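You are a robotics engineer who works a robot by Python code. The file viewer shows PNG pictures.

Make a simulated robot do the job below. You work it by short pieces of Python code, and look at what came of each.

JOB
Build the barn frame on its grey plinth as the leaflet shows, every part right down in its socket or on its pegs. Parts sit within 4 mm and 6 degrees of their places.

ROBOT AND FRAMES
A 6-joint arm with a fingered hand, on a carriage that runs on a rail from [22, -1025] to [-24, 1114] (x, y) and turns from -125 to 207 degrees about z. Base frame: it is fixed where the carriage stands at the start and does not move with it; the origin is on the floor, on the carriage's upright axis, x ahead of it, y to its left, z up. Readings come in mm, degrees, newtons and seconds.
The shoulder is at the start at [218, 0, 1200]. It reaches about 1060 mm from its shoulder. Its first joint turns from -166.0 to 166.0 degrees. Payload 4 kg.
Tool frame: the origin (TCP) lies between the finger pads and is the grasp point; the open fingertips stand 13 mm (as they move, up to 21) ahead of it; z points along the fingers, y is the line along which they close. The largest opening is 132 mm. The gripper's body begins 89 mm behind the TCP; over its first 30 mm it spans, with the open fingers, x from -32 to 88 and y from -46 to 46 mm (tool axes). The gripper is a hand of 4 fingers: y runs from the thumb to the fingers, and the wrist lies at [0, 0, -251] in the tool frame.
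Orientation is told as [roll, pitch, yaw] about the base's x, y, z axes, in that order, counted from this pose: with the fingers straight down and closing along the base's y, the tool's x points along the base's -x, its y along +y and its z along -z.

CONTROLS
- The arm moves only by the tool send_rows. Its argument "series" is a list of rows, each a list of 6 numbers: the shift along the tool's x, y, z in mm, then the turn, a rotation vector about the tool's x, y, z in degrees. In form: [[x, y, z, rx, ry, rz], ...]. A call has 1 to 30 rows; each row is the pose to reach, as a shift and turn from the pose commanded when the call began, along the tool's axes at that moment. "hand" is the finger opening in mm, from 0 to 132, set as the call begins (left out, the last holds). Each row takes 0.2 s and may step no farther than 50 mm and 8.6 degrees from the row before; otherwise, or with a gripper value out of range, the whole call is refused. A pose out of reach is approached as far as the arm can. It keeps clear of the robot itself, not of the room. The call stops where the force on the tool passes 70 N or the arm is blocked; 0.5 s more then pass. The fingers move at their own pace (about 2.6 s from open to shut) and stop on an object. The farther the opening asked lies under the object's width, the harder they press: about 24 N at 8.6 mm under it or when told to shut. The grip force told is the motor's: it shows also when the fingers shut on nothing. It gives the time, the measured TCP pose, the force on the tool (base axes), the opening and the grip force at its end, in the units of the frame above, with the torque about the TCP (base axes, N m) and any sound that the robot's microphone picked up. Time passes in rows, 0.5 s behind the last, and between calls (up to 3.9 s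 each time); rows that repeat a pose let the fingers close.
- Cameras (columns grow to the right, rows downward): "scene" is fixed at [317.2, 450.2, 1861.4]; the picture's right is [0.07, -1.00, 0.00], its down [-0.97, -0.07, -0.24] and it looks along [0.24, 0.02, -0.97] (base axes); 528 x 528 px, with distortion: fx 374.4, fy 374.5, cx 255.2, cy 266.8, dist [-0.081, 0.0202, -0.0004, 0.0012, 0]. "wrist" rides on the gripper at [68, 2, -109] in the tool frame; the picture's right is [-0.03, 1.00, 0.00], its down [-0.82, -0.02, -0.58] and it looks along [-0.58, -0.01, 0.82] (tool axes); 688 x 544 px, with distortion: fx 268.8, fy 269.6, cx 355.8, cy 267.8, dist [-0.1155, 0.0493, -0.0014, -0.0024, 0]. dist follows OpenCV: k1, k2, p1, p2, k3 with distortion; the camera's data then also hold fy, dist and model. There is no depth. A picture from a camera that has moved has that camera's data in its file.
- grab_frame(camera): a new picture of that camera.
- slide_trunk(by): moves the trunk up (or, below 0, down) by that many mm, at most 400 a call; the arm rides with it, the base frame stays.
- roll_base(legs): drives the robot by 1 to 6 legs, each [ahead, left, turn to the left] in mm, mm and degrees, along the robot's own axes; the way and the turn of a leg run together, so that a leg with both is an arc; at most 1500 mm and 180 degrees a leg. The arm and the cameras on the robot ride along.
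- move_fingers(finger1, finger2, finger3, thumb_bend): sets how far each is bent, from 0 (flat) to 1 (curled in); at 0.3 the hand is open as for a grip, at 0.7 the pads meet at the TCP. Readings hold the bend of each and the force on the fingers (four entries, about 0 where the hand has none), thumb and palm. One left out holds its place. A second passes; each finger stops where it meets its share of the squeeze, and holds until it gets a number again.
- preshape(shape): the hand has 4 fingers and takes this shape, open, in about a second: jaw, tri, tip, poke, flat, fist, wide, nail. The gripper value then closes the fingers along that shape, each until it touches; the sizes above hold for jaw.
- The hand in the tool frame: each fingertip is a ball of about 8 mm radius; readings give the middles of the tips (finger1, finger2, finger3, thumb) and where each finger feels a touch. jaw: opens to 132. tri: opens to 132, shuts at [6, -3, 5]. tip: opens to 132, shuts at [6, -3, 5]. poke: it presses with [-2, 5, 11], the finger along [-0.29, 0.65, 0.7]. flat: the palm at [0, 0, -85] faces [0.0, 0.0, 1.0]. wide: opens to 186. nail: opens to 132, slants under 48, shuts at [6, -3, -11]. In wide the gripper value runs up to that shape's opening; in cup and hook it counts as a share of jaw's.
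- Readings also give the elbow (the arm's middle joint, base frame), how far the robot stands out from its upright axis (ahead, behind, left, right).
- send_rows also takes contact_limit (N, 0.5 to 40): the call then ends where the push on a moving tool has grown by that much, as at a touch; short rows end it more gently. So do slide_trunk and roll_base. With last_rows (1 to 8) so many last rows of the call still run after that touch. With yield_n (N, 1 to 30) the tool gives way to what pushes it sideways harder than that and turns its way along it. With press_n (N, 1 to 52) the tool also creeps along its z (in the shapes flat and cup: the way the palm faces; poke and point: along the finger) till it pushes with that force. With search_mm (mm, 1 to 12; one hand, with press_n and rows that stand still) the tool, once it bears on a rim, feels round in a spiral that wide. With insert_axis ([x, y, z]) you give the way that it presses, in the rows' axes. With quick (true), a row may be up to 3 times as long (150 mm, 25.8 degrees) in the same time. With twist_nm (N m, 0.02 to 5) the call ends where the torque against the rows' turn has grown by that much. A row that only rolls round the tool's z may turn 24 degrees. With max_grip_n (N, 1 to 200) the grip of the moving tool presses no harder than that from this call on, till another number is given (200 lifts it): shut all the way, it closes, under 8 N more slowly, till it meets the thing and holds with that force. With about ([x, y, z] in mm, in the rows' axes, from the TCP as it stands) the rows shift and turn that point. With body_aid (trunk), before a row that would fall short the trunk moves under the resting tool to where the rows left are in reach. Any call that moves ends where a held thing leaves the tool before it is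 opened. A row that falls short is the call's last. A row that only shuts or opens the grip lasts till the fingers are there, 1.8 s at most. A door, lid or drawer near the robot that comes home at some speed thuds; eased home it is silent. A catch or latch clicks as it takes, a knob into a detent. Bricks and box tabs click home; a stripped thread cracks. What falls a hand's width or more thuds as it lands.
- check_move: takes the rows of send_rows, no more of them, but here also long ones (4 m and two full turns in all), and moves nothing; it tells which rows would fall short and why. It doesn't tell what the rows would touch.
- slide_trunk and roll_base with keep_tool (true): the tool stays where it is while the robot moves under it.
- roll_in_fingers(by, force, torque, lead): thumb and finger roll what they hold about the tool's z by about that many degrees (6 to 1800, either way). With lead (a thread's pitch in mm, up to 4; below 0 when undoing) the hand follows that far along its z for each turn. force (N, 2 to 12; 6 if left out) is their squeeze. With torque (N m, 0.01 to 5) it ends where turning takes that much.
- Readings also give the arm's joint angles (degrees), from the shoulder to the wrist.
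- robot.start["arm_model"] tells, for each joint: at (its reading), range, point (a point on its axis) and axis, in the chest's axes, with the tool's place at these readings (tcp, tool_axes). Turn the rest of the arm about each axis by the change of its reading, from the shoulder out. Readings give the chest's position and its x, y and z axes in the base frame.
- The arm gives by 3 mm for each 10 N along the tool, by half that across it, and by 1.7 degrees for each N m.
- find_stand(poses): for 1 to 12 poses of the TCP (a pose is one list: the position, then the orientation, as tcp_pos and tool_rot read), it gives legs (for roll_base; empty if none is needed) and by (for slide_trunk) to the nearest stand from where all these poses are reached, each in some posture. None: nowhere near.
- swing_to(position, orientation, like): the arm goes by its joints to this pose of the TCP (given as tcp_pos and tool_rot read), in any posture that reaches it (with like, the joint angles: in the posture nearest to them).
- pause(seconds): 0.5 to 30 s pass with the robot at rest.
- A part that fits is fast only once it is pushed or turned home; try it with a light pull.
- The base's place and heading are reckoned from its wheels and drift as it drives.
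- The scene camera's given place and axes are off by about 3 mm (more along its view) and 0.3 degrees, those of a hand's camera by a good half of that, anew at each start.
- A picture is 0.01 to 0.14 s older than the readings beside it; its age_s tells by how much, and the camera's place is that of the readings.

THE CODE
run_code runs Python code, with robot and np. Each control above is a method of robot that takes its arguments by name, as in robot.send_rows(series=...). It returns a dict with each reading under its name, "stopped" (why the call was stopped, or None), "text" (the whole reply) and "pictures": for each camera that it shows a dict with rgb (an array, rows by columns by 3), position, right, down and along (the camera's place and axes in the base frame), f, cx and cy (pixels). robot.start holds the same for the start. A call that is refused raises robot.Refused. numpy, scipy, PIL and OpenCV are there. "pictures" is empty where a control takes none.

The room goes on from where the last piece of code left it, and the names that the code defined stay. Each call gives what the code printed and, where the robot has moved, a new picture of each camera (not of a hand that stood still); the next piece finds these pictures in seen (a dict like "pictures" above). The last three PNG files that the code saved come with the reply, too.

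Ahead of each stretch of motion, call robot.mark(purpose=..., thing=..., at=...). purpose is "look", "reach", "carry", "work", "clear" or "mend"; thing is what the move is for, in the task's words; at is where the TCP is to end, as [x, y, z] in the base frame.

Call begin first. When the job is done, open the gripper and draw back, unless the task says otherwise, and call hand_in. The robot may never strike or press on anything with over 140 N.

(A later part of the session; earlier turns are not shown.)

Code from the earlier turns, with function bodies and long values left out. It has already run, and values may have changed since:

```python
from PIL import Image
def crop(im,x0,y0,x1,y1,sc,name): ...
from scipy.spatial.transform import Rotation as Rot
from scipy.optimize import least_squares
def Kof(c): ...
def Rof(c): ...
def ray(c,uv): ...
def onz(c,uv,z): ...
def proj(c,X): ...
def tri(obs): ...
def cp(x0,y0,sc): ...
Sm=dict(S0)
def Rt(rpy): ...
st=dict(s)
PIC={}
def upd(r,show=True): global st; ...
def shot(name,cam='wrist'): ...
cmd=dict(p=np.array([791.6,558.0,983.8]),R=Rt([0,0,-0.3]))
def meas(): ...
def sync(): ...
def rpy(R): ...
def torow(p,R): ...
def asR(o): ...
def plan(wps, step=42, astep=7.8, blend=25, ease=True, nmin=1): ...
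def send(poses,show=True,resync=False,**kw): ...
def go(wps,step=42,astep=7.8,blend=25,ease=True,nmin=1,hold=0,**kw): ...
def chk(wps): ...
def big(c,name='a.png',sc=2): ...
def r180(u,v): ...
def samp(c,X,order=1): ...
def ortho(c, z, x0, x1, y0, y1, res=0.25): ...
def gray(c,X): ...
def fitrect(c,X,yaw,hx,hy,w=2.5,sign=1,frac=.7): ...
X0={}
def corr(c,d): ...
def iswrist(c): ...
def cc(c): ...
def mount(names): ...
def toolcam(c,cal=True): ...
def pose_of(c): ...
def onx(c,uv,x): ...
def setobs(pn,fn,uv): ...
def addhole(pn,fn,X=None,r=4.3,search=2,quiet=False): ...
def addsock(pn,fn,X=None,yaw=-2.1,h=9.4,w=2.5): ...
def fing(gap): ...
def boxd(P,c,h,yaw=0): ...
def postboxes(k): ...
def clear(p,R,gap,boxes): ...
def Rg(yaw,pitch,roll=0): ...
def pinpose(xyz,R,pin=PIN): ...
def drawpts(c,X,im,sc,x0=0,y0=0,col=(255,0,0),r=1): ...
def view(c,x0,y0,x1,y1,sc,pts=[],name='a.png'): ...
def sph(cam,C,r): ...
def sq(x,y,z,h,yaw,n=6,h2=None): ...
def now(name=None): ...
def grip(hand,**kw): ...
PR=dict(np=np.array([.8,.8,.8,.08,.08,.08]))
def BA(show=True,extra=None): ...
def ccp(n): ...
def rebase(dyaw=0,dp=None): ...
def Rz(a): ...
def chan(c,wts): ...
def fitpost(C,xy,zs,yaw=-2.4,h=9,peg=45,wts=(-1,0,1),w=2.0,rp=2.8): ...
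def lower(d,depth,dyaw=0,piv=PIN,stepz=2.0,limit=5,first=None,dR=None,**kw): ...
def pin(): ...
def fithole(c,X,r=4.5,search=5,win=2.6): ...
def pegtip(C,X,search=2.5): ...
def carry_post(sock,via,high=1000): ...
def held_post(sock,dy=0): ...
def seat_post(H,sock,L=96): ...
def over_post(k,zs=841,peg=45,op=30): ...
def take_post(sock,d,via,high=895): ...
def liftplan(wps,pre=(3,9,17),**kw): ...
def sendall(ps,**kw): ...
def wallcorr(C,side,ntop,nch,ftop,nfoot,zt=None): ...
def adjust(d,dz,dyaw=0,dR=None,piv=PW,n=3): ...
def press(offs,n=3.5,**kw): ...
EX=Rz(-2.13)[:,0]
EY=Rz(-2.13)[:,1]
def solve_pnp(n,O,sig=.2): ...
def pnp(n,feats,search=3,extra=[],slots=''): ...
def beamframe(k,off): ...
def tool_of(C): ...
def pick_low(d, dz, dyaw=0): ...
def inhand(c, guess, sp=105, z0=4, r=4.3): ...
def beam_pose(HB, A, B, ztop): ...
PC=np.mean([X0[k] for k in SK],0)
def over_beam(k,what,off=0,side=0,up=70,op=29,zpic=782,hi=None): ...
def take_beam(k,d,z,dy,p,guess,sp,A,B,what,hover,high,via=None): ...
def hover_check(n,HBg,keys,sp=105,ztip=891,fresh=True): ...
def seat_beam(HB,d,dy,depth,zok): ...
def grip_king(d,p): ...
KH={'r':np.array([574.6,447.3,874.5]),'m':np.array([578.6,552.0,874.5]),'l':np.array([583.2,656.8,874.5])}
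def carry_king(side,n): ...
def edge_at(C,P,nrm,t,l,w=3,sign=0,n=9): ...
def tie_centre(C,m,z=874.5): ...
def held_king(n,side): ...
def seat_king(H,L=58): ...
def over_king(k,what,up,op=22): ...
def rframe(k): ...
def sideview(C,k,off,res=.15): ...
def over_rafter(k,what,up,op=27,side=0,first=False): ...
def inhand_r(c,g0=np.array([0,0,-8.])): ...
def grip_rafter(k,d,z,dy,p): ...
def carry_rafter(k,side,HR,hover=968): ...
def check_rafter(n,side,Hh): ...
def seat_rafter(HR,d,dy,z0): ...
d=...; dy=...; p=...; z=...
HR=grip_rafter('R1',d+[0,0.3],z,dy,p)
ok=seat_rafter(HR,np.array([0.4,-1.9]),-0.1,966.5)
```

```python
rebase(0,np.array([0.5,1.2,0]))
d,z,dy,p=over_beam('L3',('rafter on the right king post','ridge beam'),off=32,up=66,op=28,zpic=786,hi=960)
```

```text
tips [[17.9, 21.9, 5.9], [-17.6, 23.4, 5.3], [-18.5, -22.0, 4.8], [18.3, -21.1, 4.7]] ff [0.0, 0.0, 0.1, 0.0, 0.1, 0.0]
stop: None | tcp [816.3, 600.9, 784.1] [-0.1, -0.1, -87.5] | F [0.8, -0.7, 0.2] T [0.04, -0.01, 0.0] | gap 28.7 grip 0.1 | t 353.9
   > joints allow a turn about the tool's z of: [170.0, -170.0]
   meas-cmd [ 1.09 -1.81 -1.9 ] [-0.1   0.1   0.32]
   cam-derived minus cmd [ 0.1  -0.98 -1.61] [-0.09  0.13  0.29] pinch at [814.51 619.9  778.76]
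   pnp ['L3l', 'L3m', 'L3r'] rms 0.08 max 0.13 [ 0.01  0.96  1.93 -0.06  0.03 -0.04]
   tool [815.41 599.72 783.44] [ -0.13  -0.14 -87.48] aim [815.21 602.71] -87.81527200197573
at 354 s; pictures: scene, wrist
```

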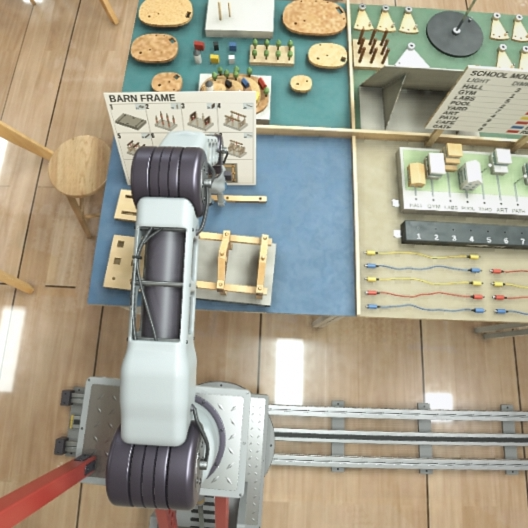

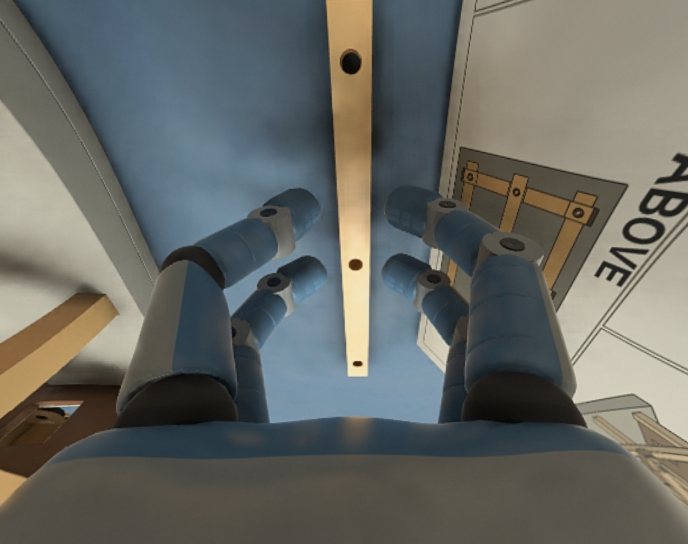

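```python
ZT=741.6
KH['r'][:2]=[574.9,447.2]; KH['l'][:2]=[583.4,657.0]
chk([([580,584,1002],-92),([580,584,940],-92)])
out=take_beam('L3',d,z,dy,p,[73,-32,-137],105,KH['l'],KH['r'],'ridge beam onto the king posts',971,1000,via=[(np.r_[770,598,1002],None)])
```

```text
every row is in reach
fingertips at the last pose, as now bent (base frame): [[602.0, 602.0, 933.0], [601.0, 566.0, 933.0], [557.0, 567.0, 933.0], [558.0, 603.0, 933.0]]
stop: None | tcp [813.8, 605.7, 754.8] [-0.1, -0.1, -88.0] | F [-0.1, -0.1, 0.3] T [0.03, 0.02, -0.01] | gap 28.7 grip 0.0 | t 355.9
   > joints allow a turn about the tool's z of: [170.0, -170.0]
   meas-cmd [-1.41  2.99  0.3 ] [-0.1   0.1   0.15]
stop: None | tcp [813.6, 606.2, 755.3] [-0.1, -0.1, -88.0] | F [-0.6, 1.1, -0.3] T [-0.01, 0.02, -0.01] | gap 13.9 grip 24.1 | t 357.4
   > mean force: [-0.08, 0.18, 0.35]
   > touch: [[19.1, 9.6, 3.6], [-17.8, 8.0, 5.3], [-18.9, -10.2, 4.2], [18.3, -7.6, 4.7]]
   > joints allow a turn about the tool's z of: [170.0, -170.0]
   meas-cmd [-1.61  3.49  0.8 ] [-0.1   0.1   0.15]
[20.5, 22.1, 20.5, 0.0, 22.0, 0.0] [[17.7, 15.7, 4.7], [-18.6, 13.1, 4.6], [-18.1, -14.4, 3.9], [19.7, -14.4, 5.5]]
   cam-derived minus cmd [-1.82  4.06 -0.95] [-0.22 -0.08  0.19] pinch at [812.75 624.93 747.88]
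   hole [71.63  2.15  1.5 ] 9.16 0.33
   hole [-34.93  -1.79   1.5 ] 9.11 0.08
   hole [-141.9    -5.55    1.5 ] 8.52 0.17
   in hand [-33.36  -1.67  -0.21   2.08  -0.12] res [-0.03 -0.    0.1   0.   -0.08 -0.  ]
   aim [580.96 585.45 970.79] [  0.     0.   -90.24]
stop: None | tcp [579.7, 588.8, 972.9] [-0.3, -0.1, -90.1] | F [-0.7, 0.0, 0.0] T [-0.01, 0.01, -0.04] | gap 14.3 grip 23.4 | t 361.1
   > touch: [[19.6, 9.7, 3.6], [-18.2, 8.7, 5.4], [-19.3, -9.2, 4.6], [18.8, -7.8, 3.8]]
   > joints allow a turn about the tool's z of: [170.0, -170.0]
   meas-cmd [-1.26  3.35  2.11] [-0.1   0.3   0.14]
[20.9, 21.6, 20.1, 0.0, 22.4, 0.1]
   cam-derived minus cmd [-1.34  6.11  1.  ] [-0.08  0.26  0.16] pinch at [579.63 609.75 966.17]
pnp: no features
   holes z [971.67 972.06 972.44] need [ 1.54 -6.13  1.24 -6.11  0.95 -6.08] mean [ 1.24 -6.11] yaw -0.16 tool [579.63 591.56 971.79] cmd [580.96 585.45 970.79]
at 361 s; pictures: scene, wrist, a.png
```

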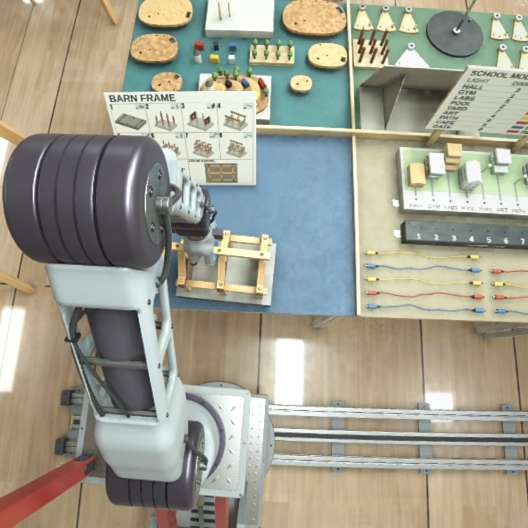

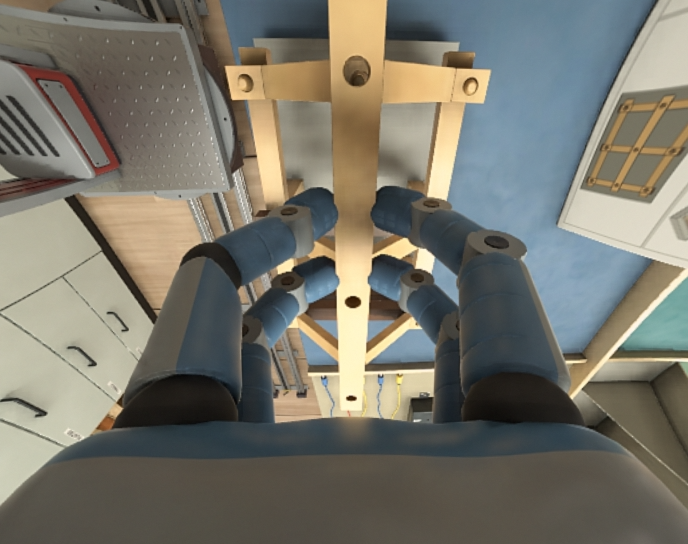

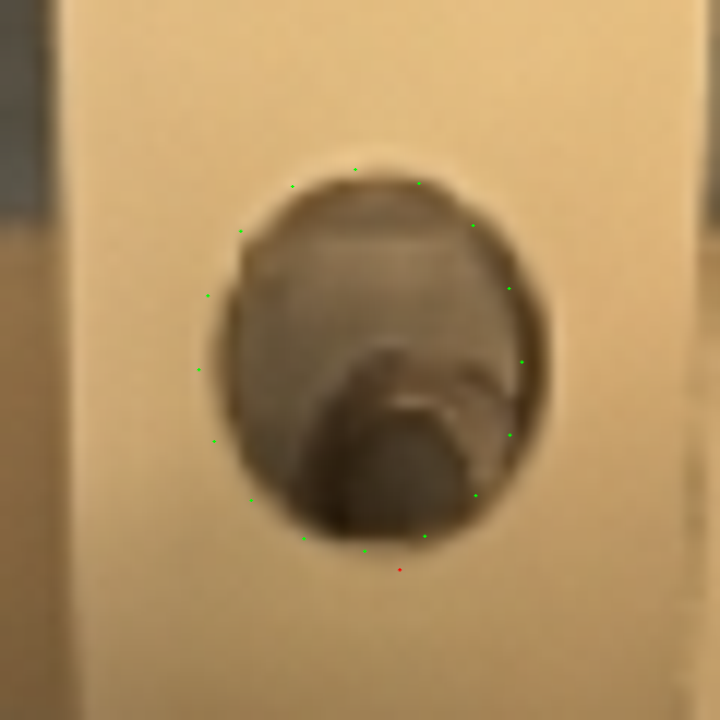

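```python
c=PIC['hL3']; HB=out[0]; C=cc('hL3'); p,R=tool_of(C); u,v_=proj(C,p+R@HB[0])[0].round().astype(int); v=cp(u-30,v_-30,12)
T=toolcam(c); U=[v(383,362)]
for h in HB[1:]:
    Y,rr,e=fithole(T,h,4.4,3); print(Y,2*rr,e); U.append(proj(T,Y)[0])
def pts(q):
    e=Rot.from_euler('zy',[q[3],q[4]],degrees=True).as_matrix()[:,0]; return q[:3]+np.outer([105,0,-105],e)
f=least_squares(lambda q:(proj(T,pts(q))-np.array(U)).ravel(),[-33,0,0,0,0]); print(f.x,f.fun); HB2=pts(f.x); print(HB2)
pegs=np.array([np.r_[KH['l'][:2]-70*EX[:2],891],np.r_[KH['l'][:2]+70*EX[:2],891]]); cor=np.array([PC-95*EX+140*EY,PC+95*EX+140*EY])
view(c,215,20,305,110,10,[(C,pegs),(C,cor)],name='a.png'); view(c,415,20,505,110,10,[(C,pegs),(C,cor)],name='b.png')
PEGUV=v(405,480); print(onz(C,PEGUV,951),p+HB2@R.T)
```

```text
[-33.34  -1.72  -0.21] 8.920972674829114 0.07415857816367279
[-137.1    -6.02   -0.42] 8.333045765801499 0.157426988485305
[-33.28  -1.67  -0.28   2.42   0.24] [-0.03 -0.    0.09  0.   -0.06 -0.  ]
[[  71.63    2.76   -0.71]
 [ -33.28   -1.67   -0.28]
 [-138.18   -6.11    0.16]]
[[583.24 660.46 951.  ]] [[582.5  663.18 972.39]
 [577.91 558.28 972.13]
 [573.32 453.38 971.86]]
at 361 s; pictures: a.png, b.png
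```

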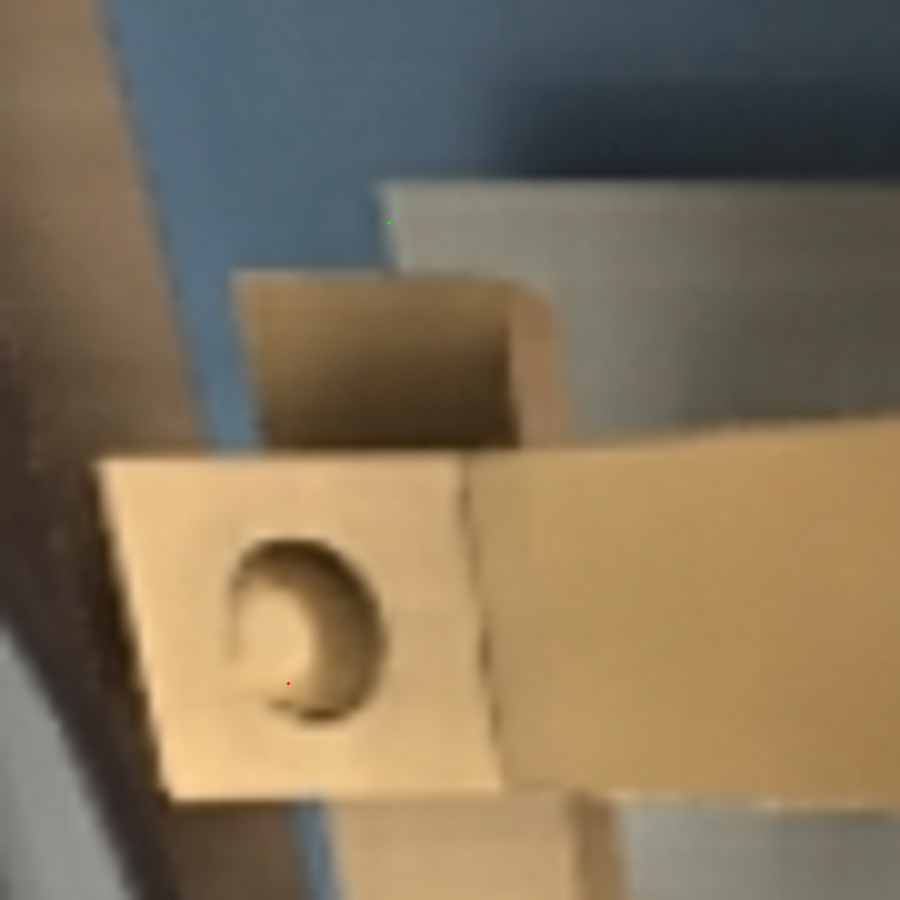

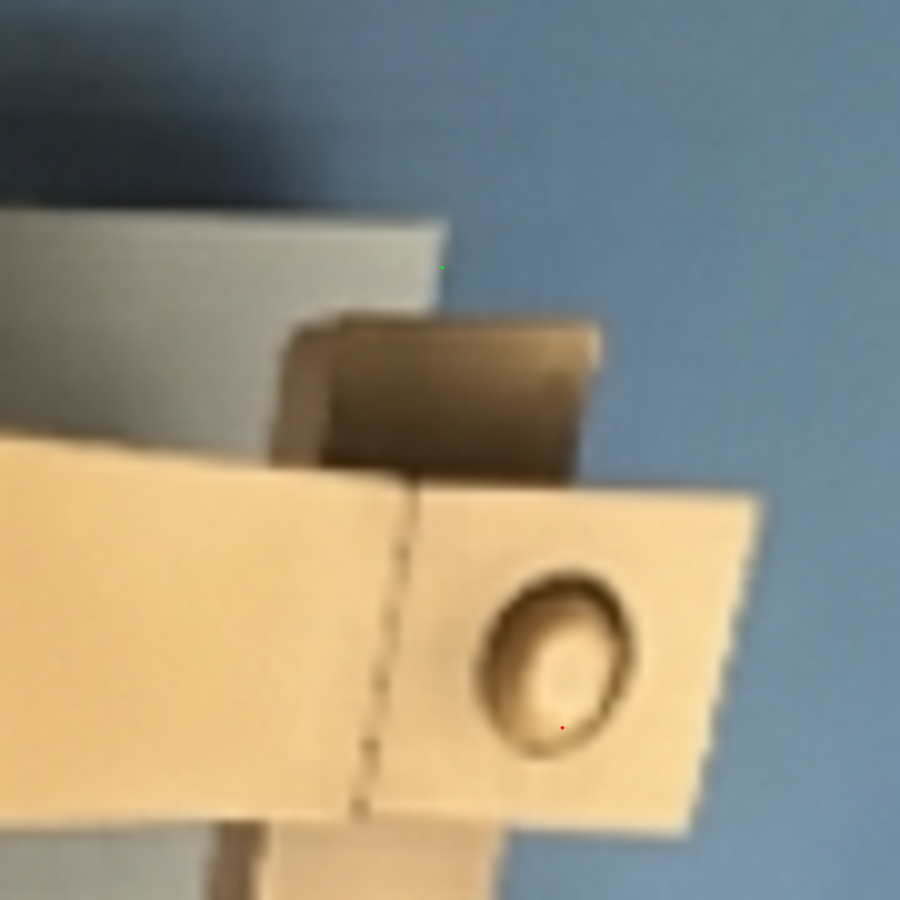

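```python
a=cp(215,20,10); b=cp(415,20,10)
O=[('c0',cor[0],a(377,180),.2),('c1',cor[1],b(448,221),.2),('h0',np.r_[pegs[0,:2],886.3],a(305,630),.5),('h1',np.r_[pegs[1,:2],886.3],b(557,664),.5)]
keep=PR['np'].copy(); PR['np']=np.array([1.5,2.5,2.5,.08,.08,.08]); C,O,e,x=solve_pnp('hL3',O); PR['np']=keep
print(e,x); p,R=tool_of(C); Hw=p+HB2@R.T; pk=onz(C,PEGUV,951)[0]; print(Hw,pk)
tg=np.array([KH[k][:2] for k in 'lmr']); print(tg-Hw[:,:2], pk[:2]-Hw[0,:2])
```

```text
[[ 0.06 -0.01]
 [ 0.13  0.03]
 [-0.3  -0.34]
 [-0.74  0.26]] [-0.32  2.18  2.17 -0.01  0.01  0.12]
[[582.26 660.13 971.88]
 [577.49 555.24 971.64]
 [572.73 450.34 971.41]] [583.02 657.4  951.  ]
[[ 1.14 -3.13]
 [ 1.41 -2.74]
 [ 2.17 -3.14]] [ 0.77 -2.73]
at 361 s; pictures: none, as the robot has not moved
```

```python
HB=HB2; PB=HB[1]; zz=(cmd['p']+cmd['R']@PB)[2]
r=lower([1.3,-2.6],33,0.3,piv=PB,first=0.3,stepz=1.6,limit=6)
down=zz-(cmd['p']+cmd['R']@PB)[2]
if r['stopped'] and down>22: r=press([np.zeros(2)]*3,n=7)
c,p,R=now('seatL3'); big(c); print(p+HB@R.T)
```

```text
stop: stopped in row 20: the force on the tool changed by as much as was asked; the commanded pose now lies on the row's line, as far along as the tool got | tcp [581.2, 585.6, 945.9] [-0.3, -0.2, -90.1] | F [0.2, -0.4, 0.3] T [-0.05, 0.0, 0.02] | gap 14.2 grip 23.6 | t 365.5
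   > touch: [[18.5, 10.4, 4.7], [-18.6, 7.9, 5.2], [-19.2, -9.8, 4.1], [19.3, -8.5, 3.4]]
   > joints allow a turn about the tool's z of: [170.0, -170.0]
   > stopped in row 20: the force on the tool changed by as much as was asked; the commanded pose now lies on the row's line, as far along as the tool got
   went down 25.5 pivot z 945.5
stop: None | tcp [581.3, 585.6, 945.7] [-0.3, -0.1, -90.1] | F [-0.8, 0.5, 6.5] T [-0.04, 0.02, 0.05] | gap 14.3 grip 23.9 | t 366.5
   > mean force: [-0.1, -0.01, 4.39]
   > touch: [[18.9, 10.4, 3.7], [-17.7, 8.4, 5.2], [-18.8, -8.9, 4.0], [19.7, -8.2, 4.1]]
   > joints allow a turn about the tool's z of: [170.0, -170.0]
   went down 0.2
   cam-derived minus cmd [ 0.41  4.07 -0.64] [-0.1   0.19 -0.19] pinch at [582.53 605.11 938.78]
[[585.43 658.55 944.99]
 [580.76 553.65 944.76]
 [576.08 448.75 944.53]]
at 367 s; pictures: scene, wrist, a.png
```

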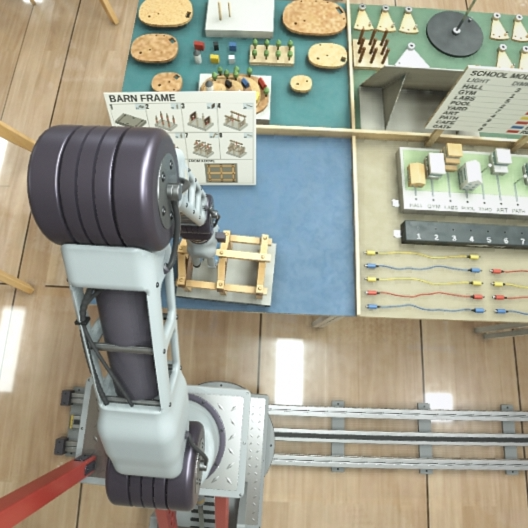

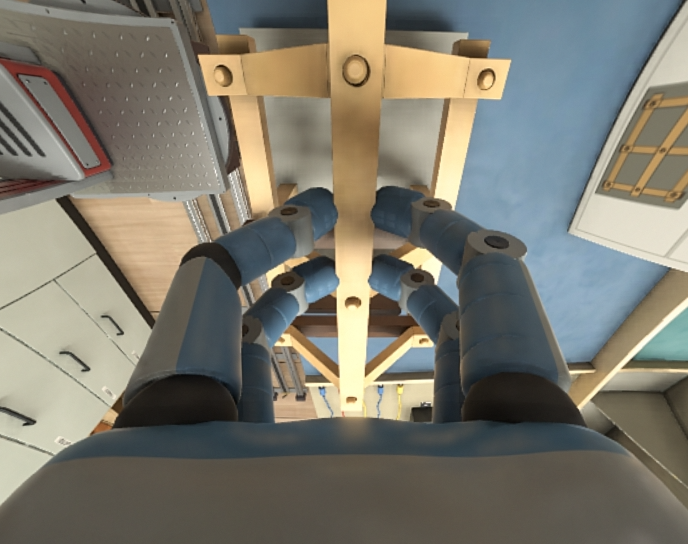

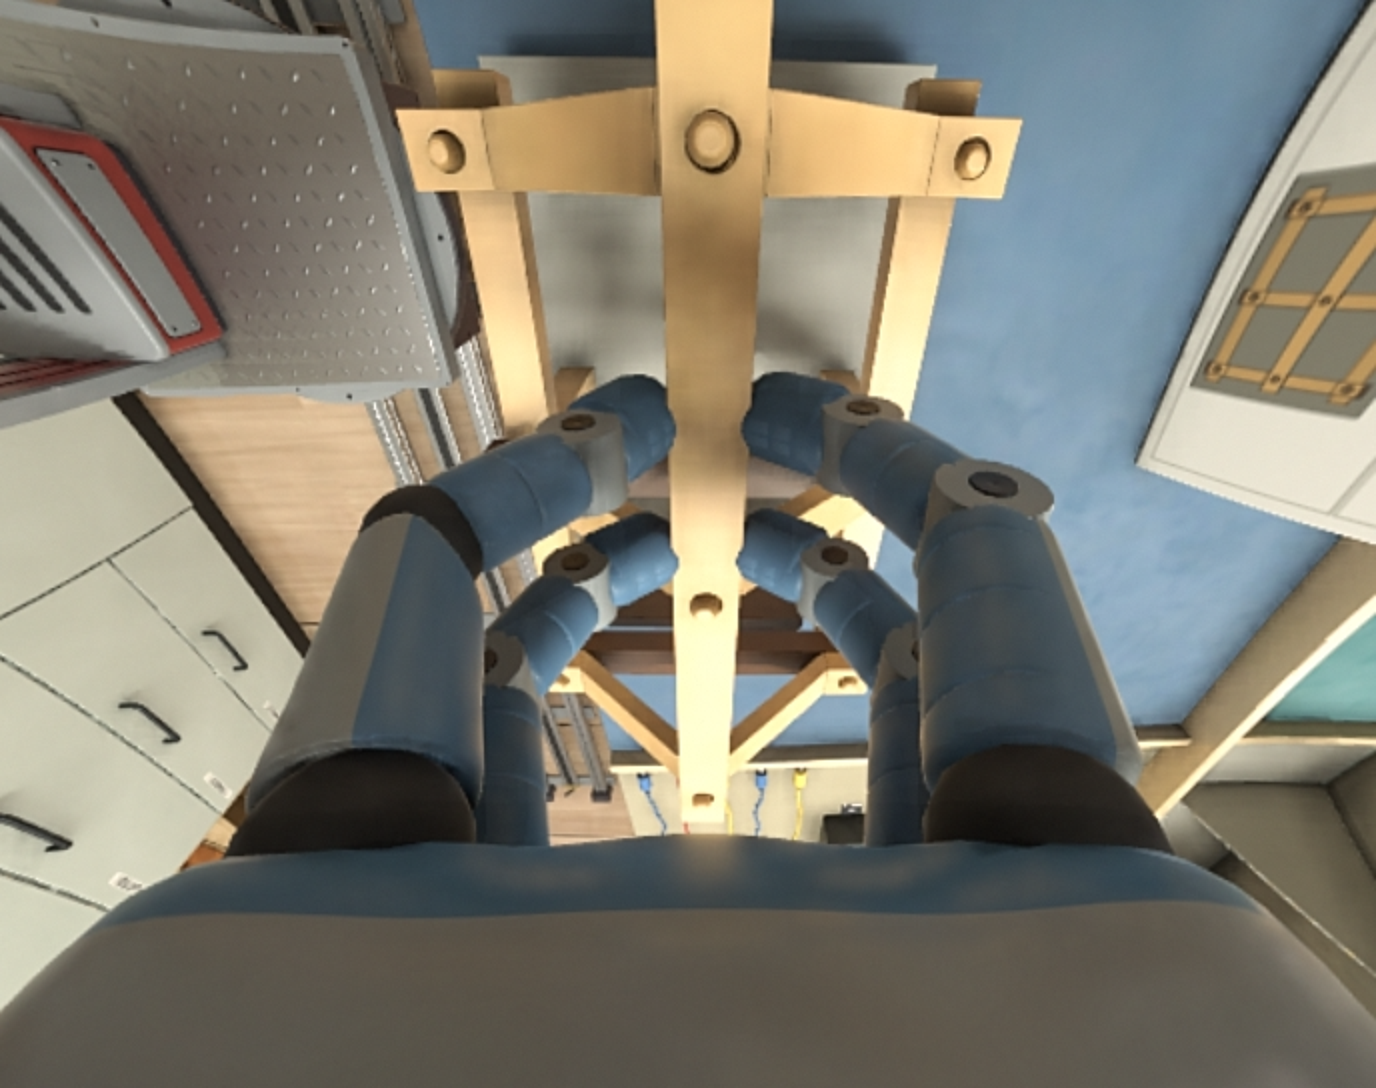

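```python
robot.mark(purpose='clear',thing='finished barn frame',at=[590,830,1010])
grip(34,show=False)
r=go([(cmd['p']+[0,0,62],None),([590,830,1010],None)],blend=24,hand=90)
c,p,R=now('end'); sc=shot('ends','scene'); big(c)
crop(sc['rgb'],160,205,295,320,8,'b.png')
```

```text
tips [[18.0, 25.0, 5.4], [-18.2, 25.7, 4.8], [-18.1, -24.4, 5.8], [18.2, -25.0, 4.9]] ff [0.1, 0.0, 0.0, 0.0, 0.1, 0.0]
stop: None | tcp [588.9, 835.5, 1005.1] [0.0, -0.2, -89.7] | F [0.6, 0.2, 0.8] T [0.05, 0.0, 0.01] | gap 85.9 grip 0.1 | t 370.7
   > joints allow a turn about the tool's z of: [140.0, -200.0]
   meas-cmd [-1.1  5.5 -4.9] [-0.2  -0.    0.24]
   cam-derived minus cmd [-0.77  6.14 -3.92] [-0.25  0.06  0.3 ] pinch at [ 589.11  854.31 1000.4 ]
at 371 s; pictures: scene, wrist, a.png, b.png
```

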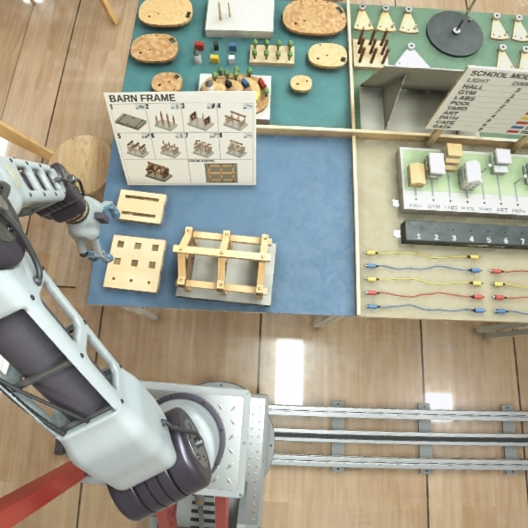

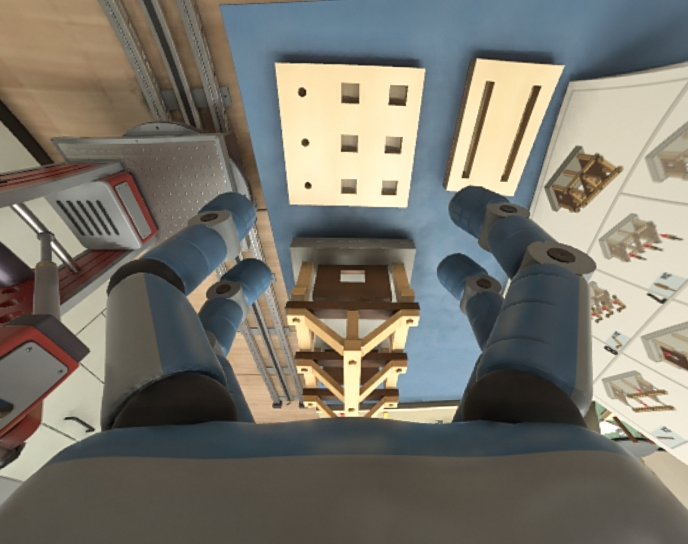

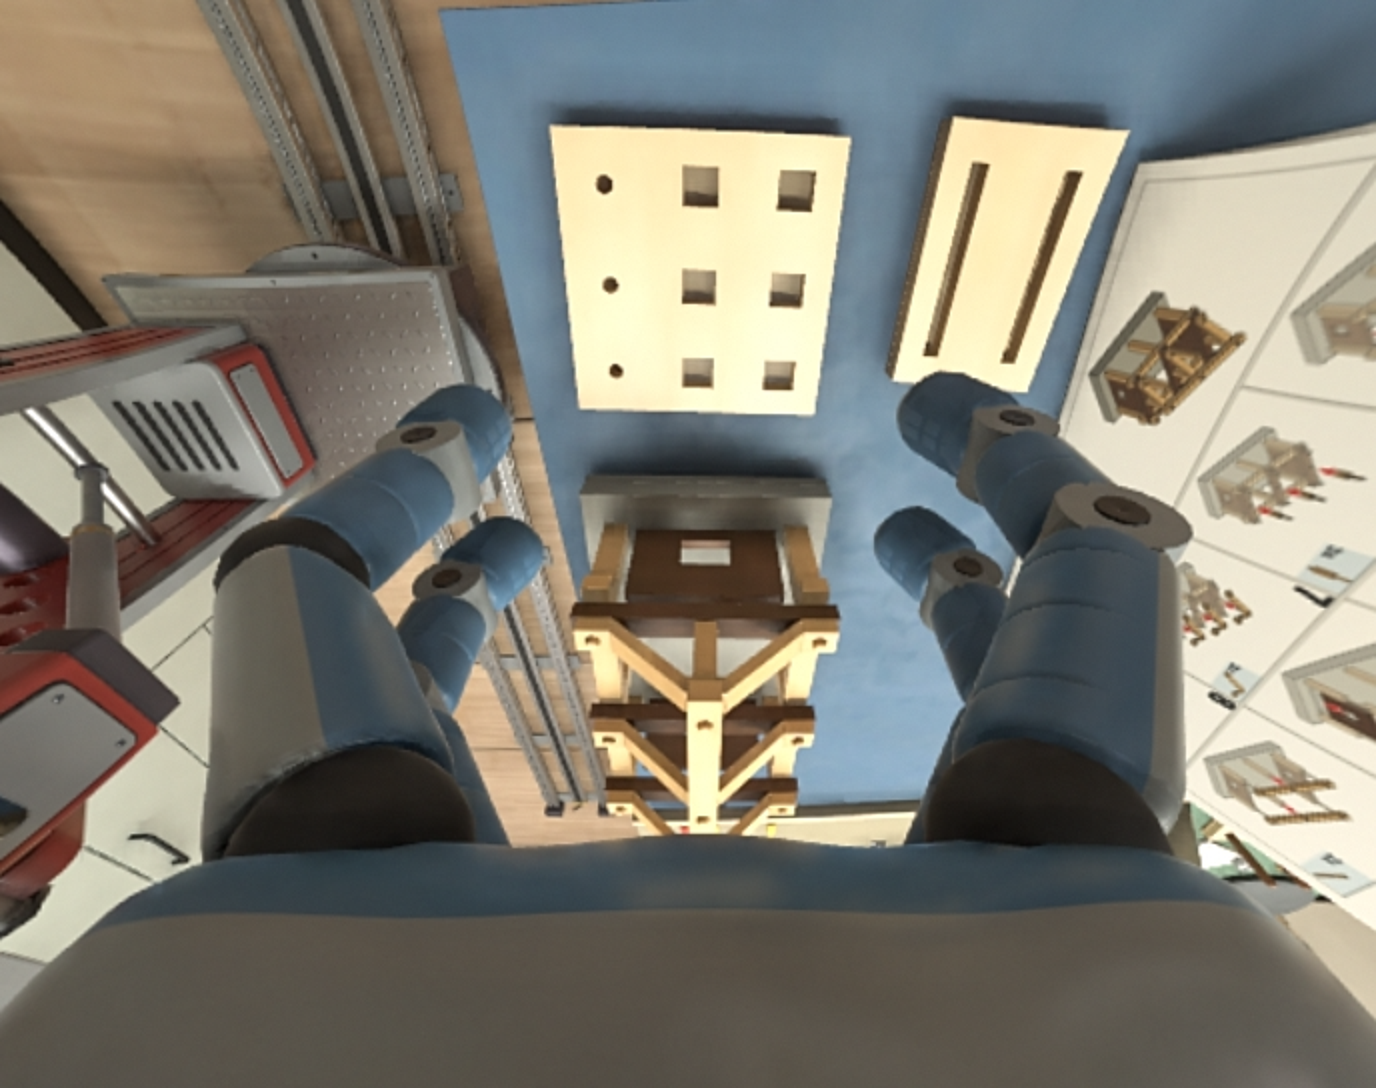

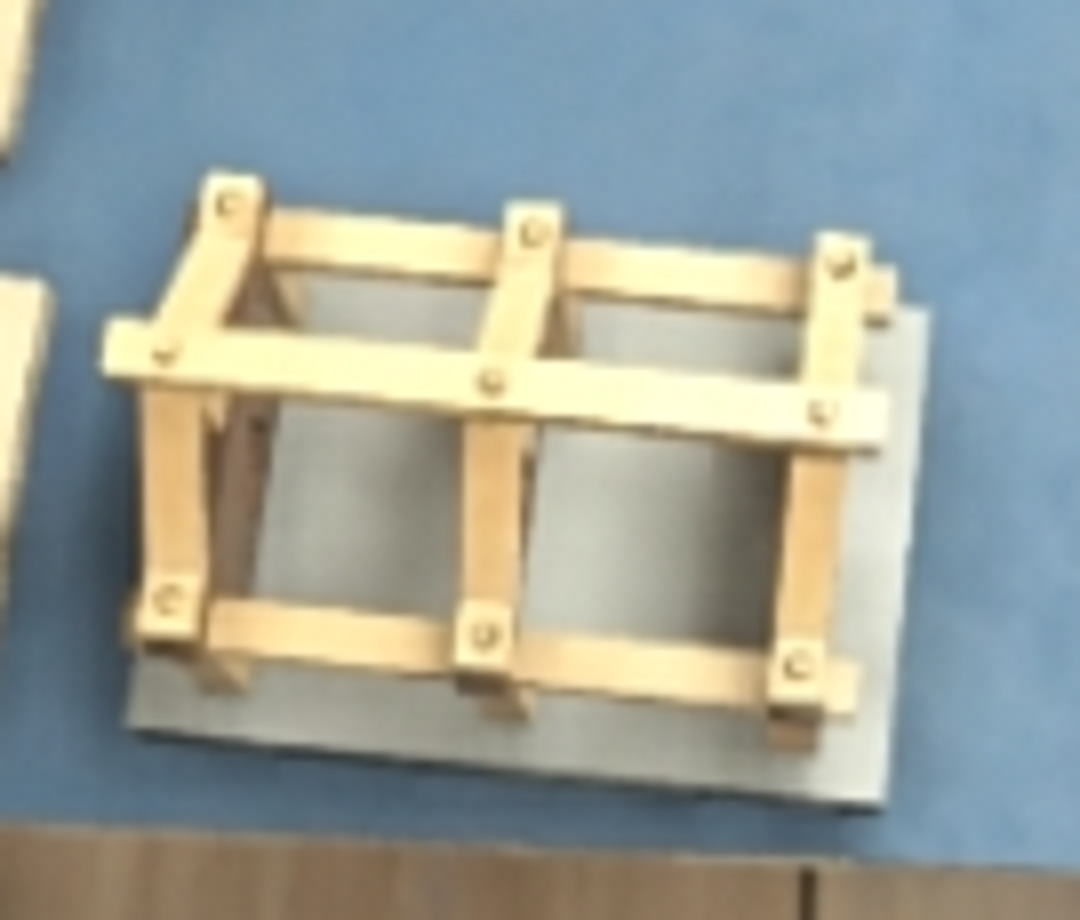

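```python
SCm=cc('ends'); q=cp(160,205,8)
obs={'fl':(230,206),'fm':(534,233),'fr':(841,263),'nl':(170,600),'nm':(485,634),'nr':(799,667)}
for k,uv in obs.items(): print(k,(onz(SCm,q(*uv),887)[0]-X0[k])[:2])
for k,uv,(a_,b_) in [('l',(166,350),('nl','fl')),('m',(490,381),('nm','fm')),('r',(822,412),('nr','fr'))]: print(k,(onz(SCm,q(*uv),946)[0]-(X0[a_]+X0[b_])/2)[:2])
C=ccp('c1'); view(PIC['c1'],462,8,507,53,14,[(C,sq(*X0['nm'],9.5,-2.1)),(C,sq(*X0['nm'][:2],750,9.5,-2.1))],name='a.png')
D=np.abs(PIC['ends']['rgb'].astype(float)-Sm['rgb']).mean(2); Image.fromarray(np.clip(D*4,0,255).astype(np.uint8)).resize((792,792)).save('b.png')
crop(np.rot90(PIC['end']['rgb'],2),255,115,415,320,6,'c.png')
```

```text
fl [0.69 0.14]
fm [ 1.31 -0.03]
fr [ 1.1  -0.34]
nl [1.97 0.15]
nm [ 1.2  -0.52]
nr [0.71 0.25]
l [1.14 0.36]
m [1.3 1.2]
r [1.72 0.61]
at 371 s; pictures: a.png, b.png, c.png
```

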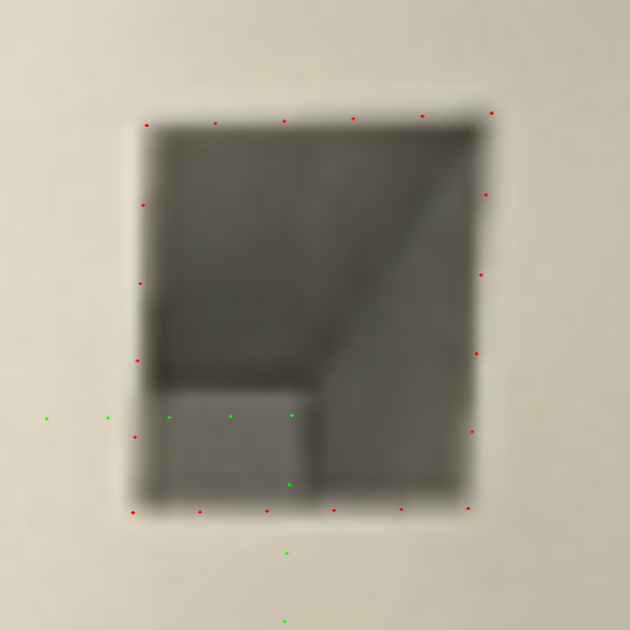

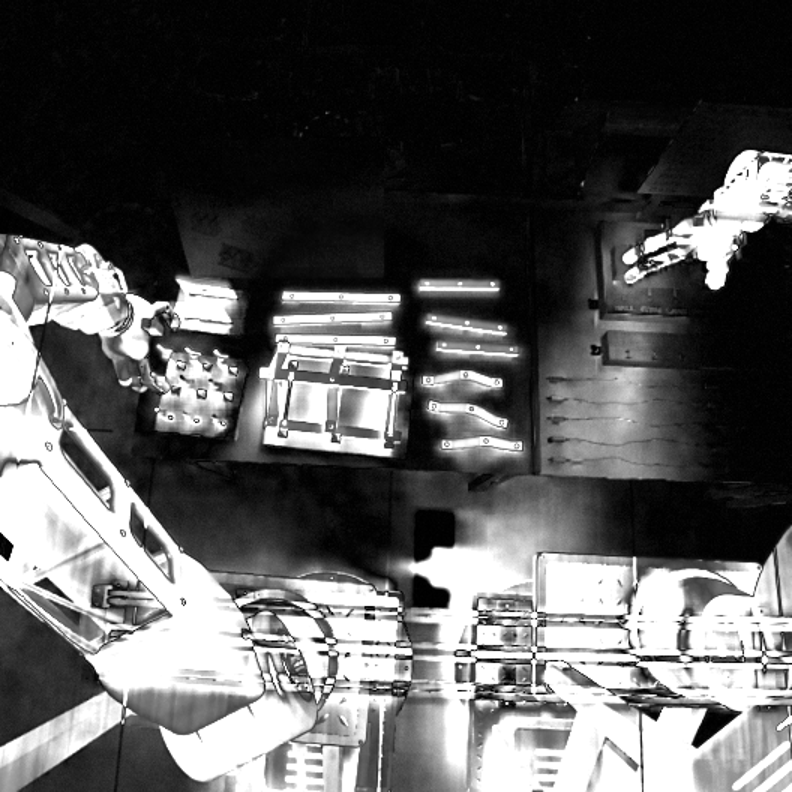

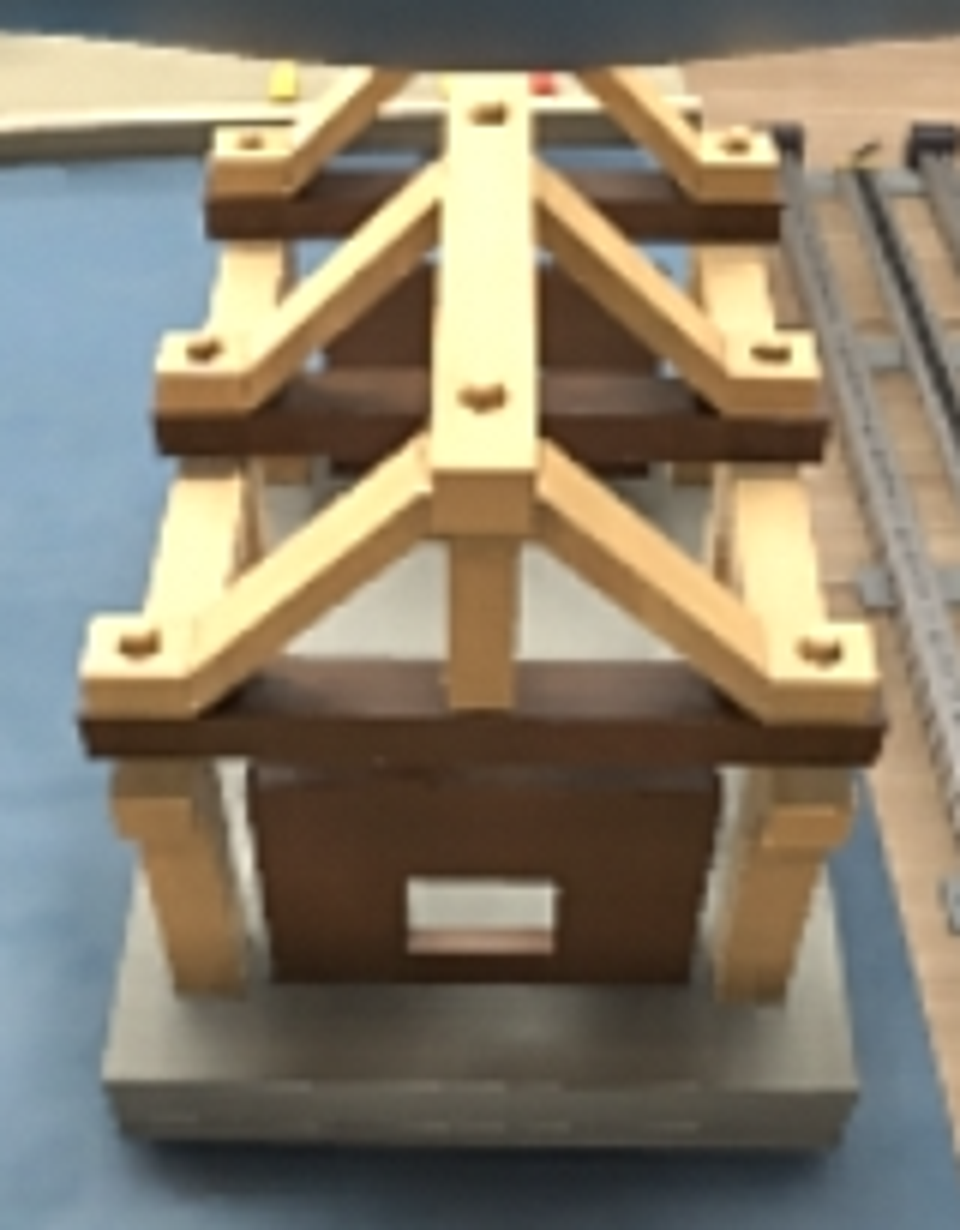

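Request:
hand_in()

```text
Handed in.
```

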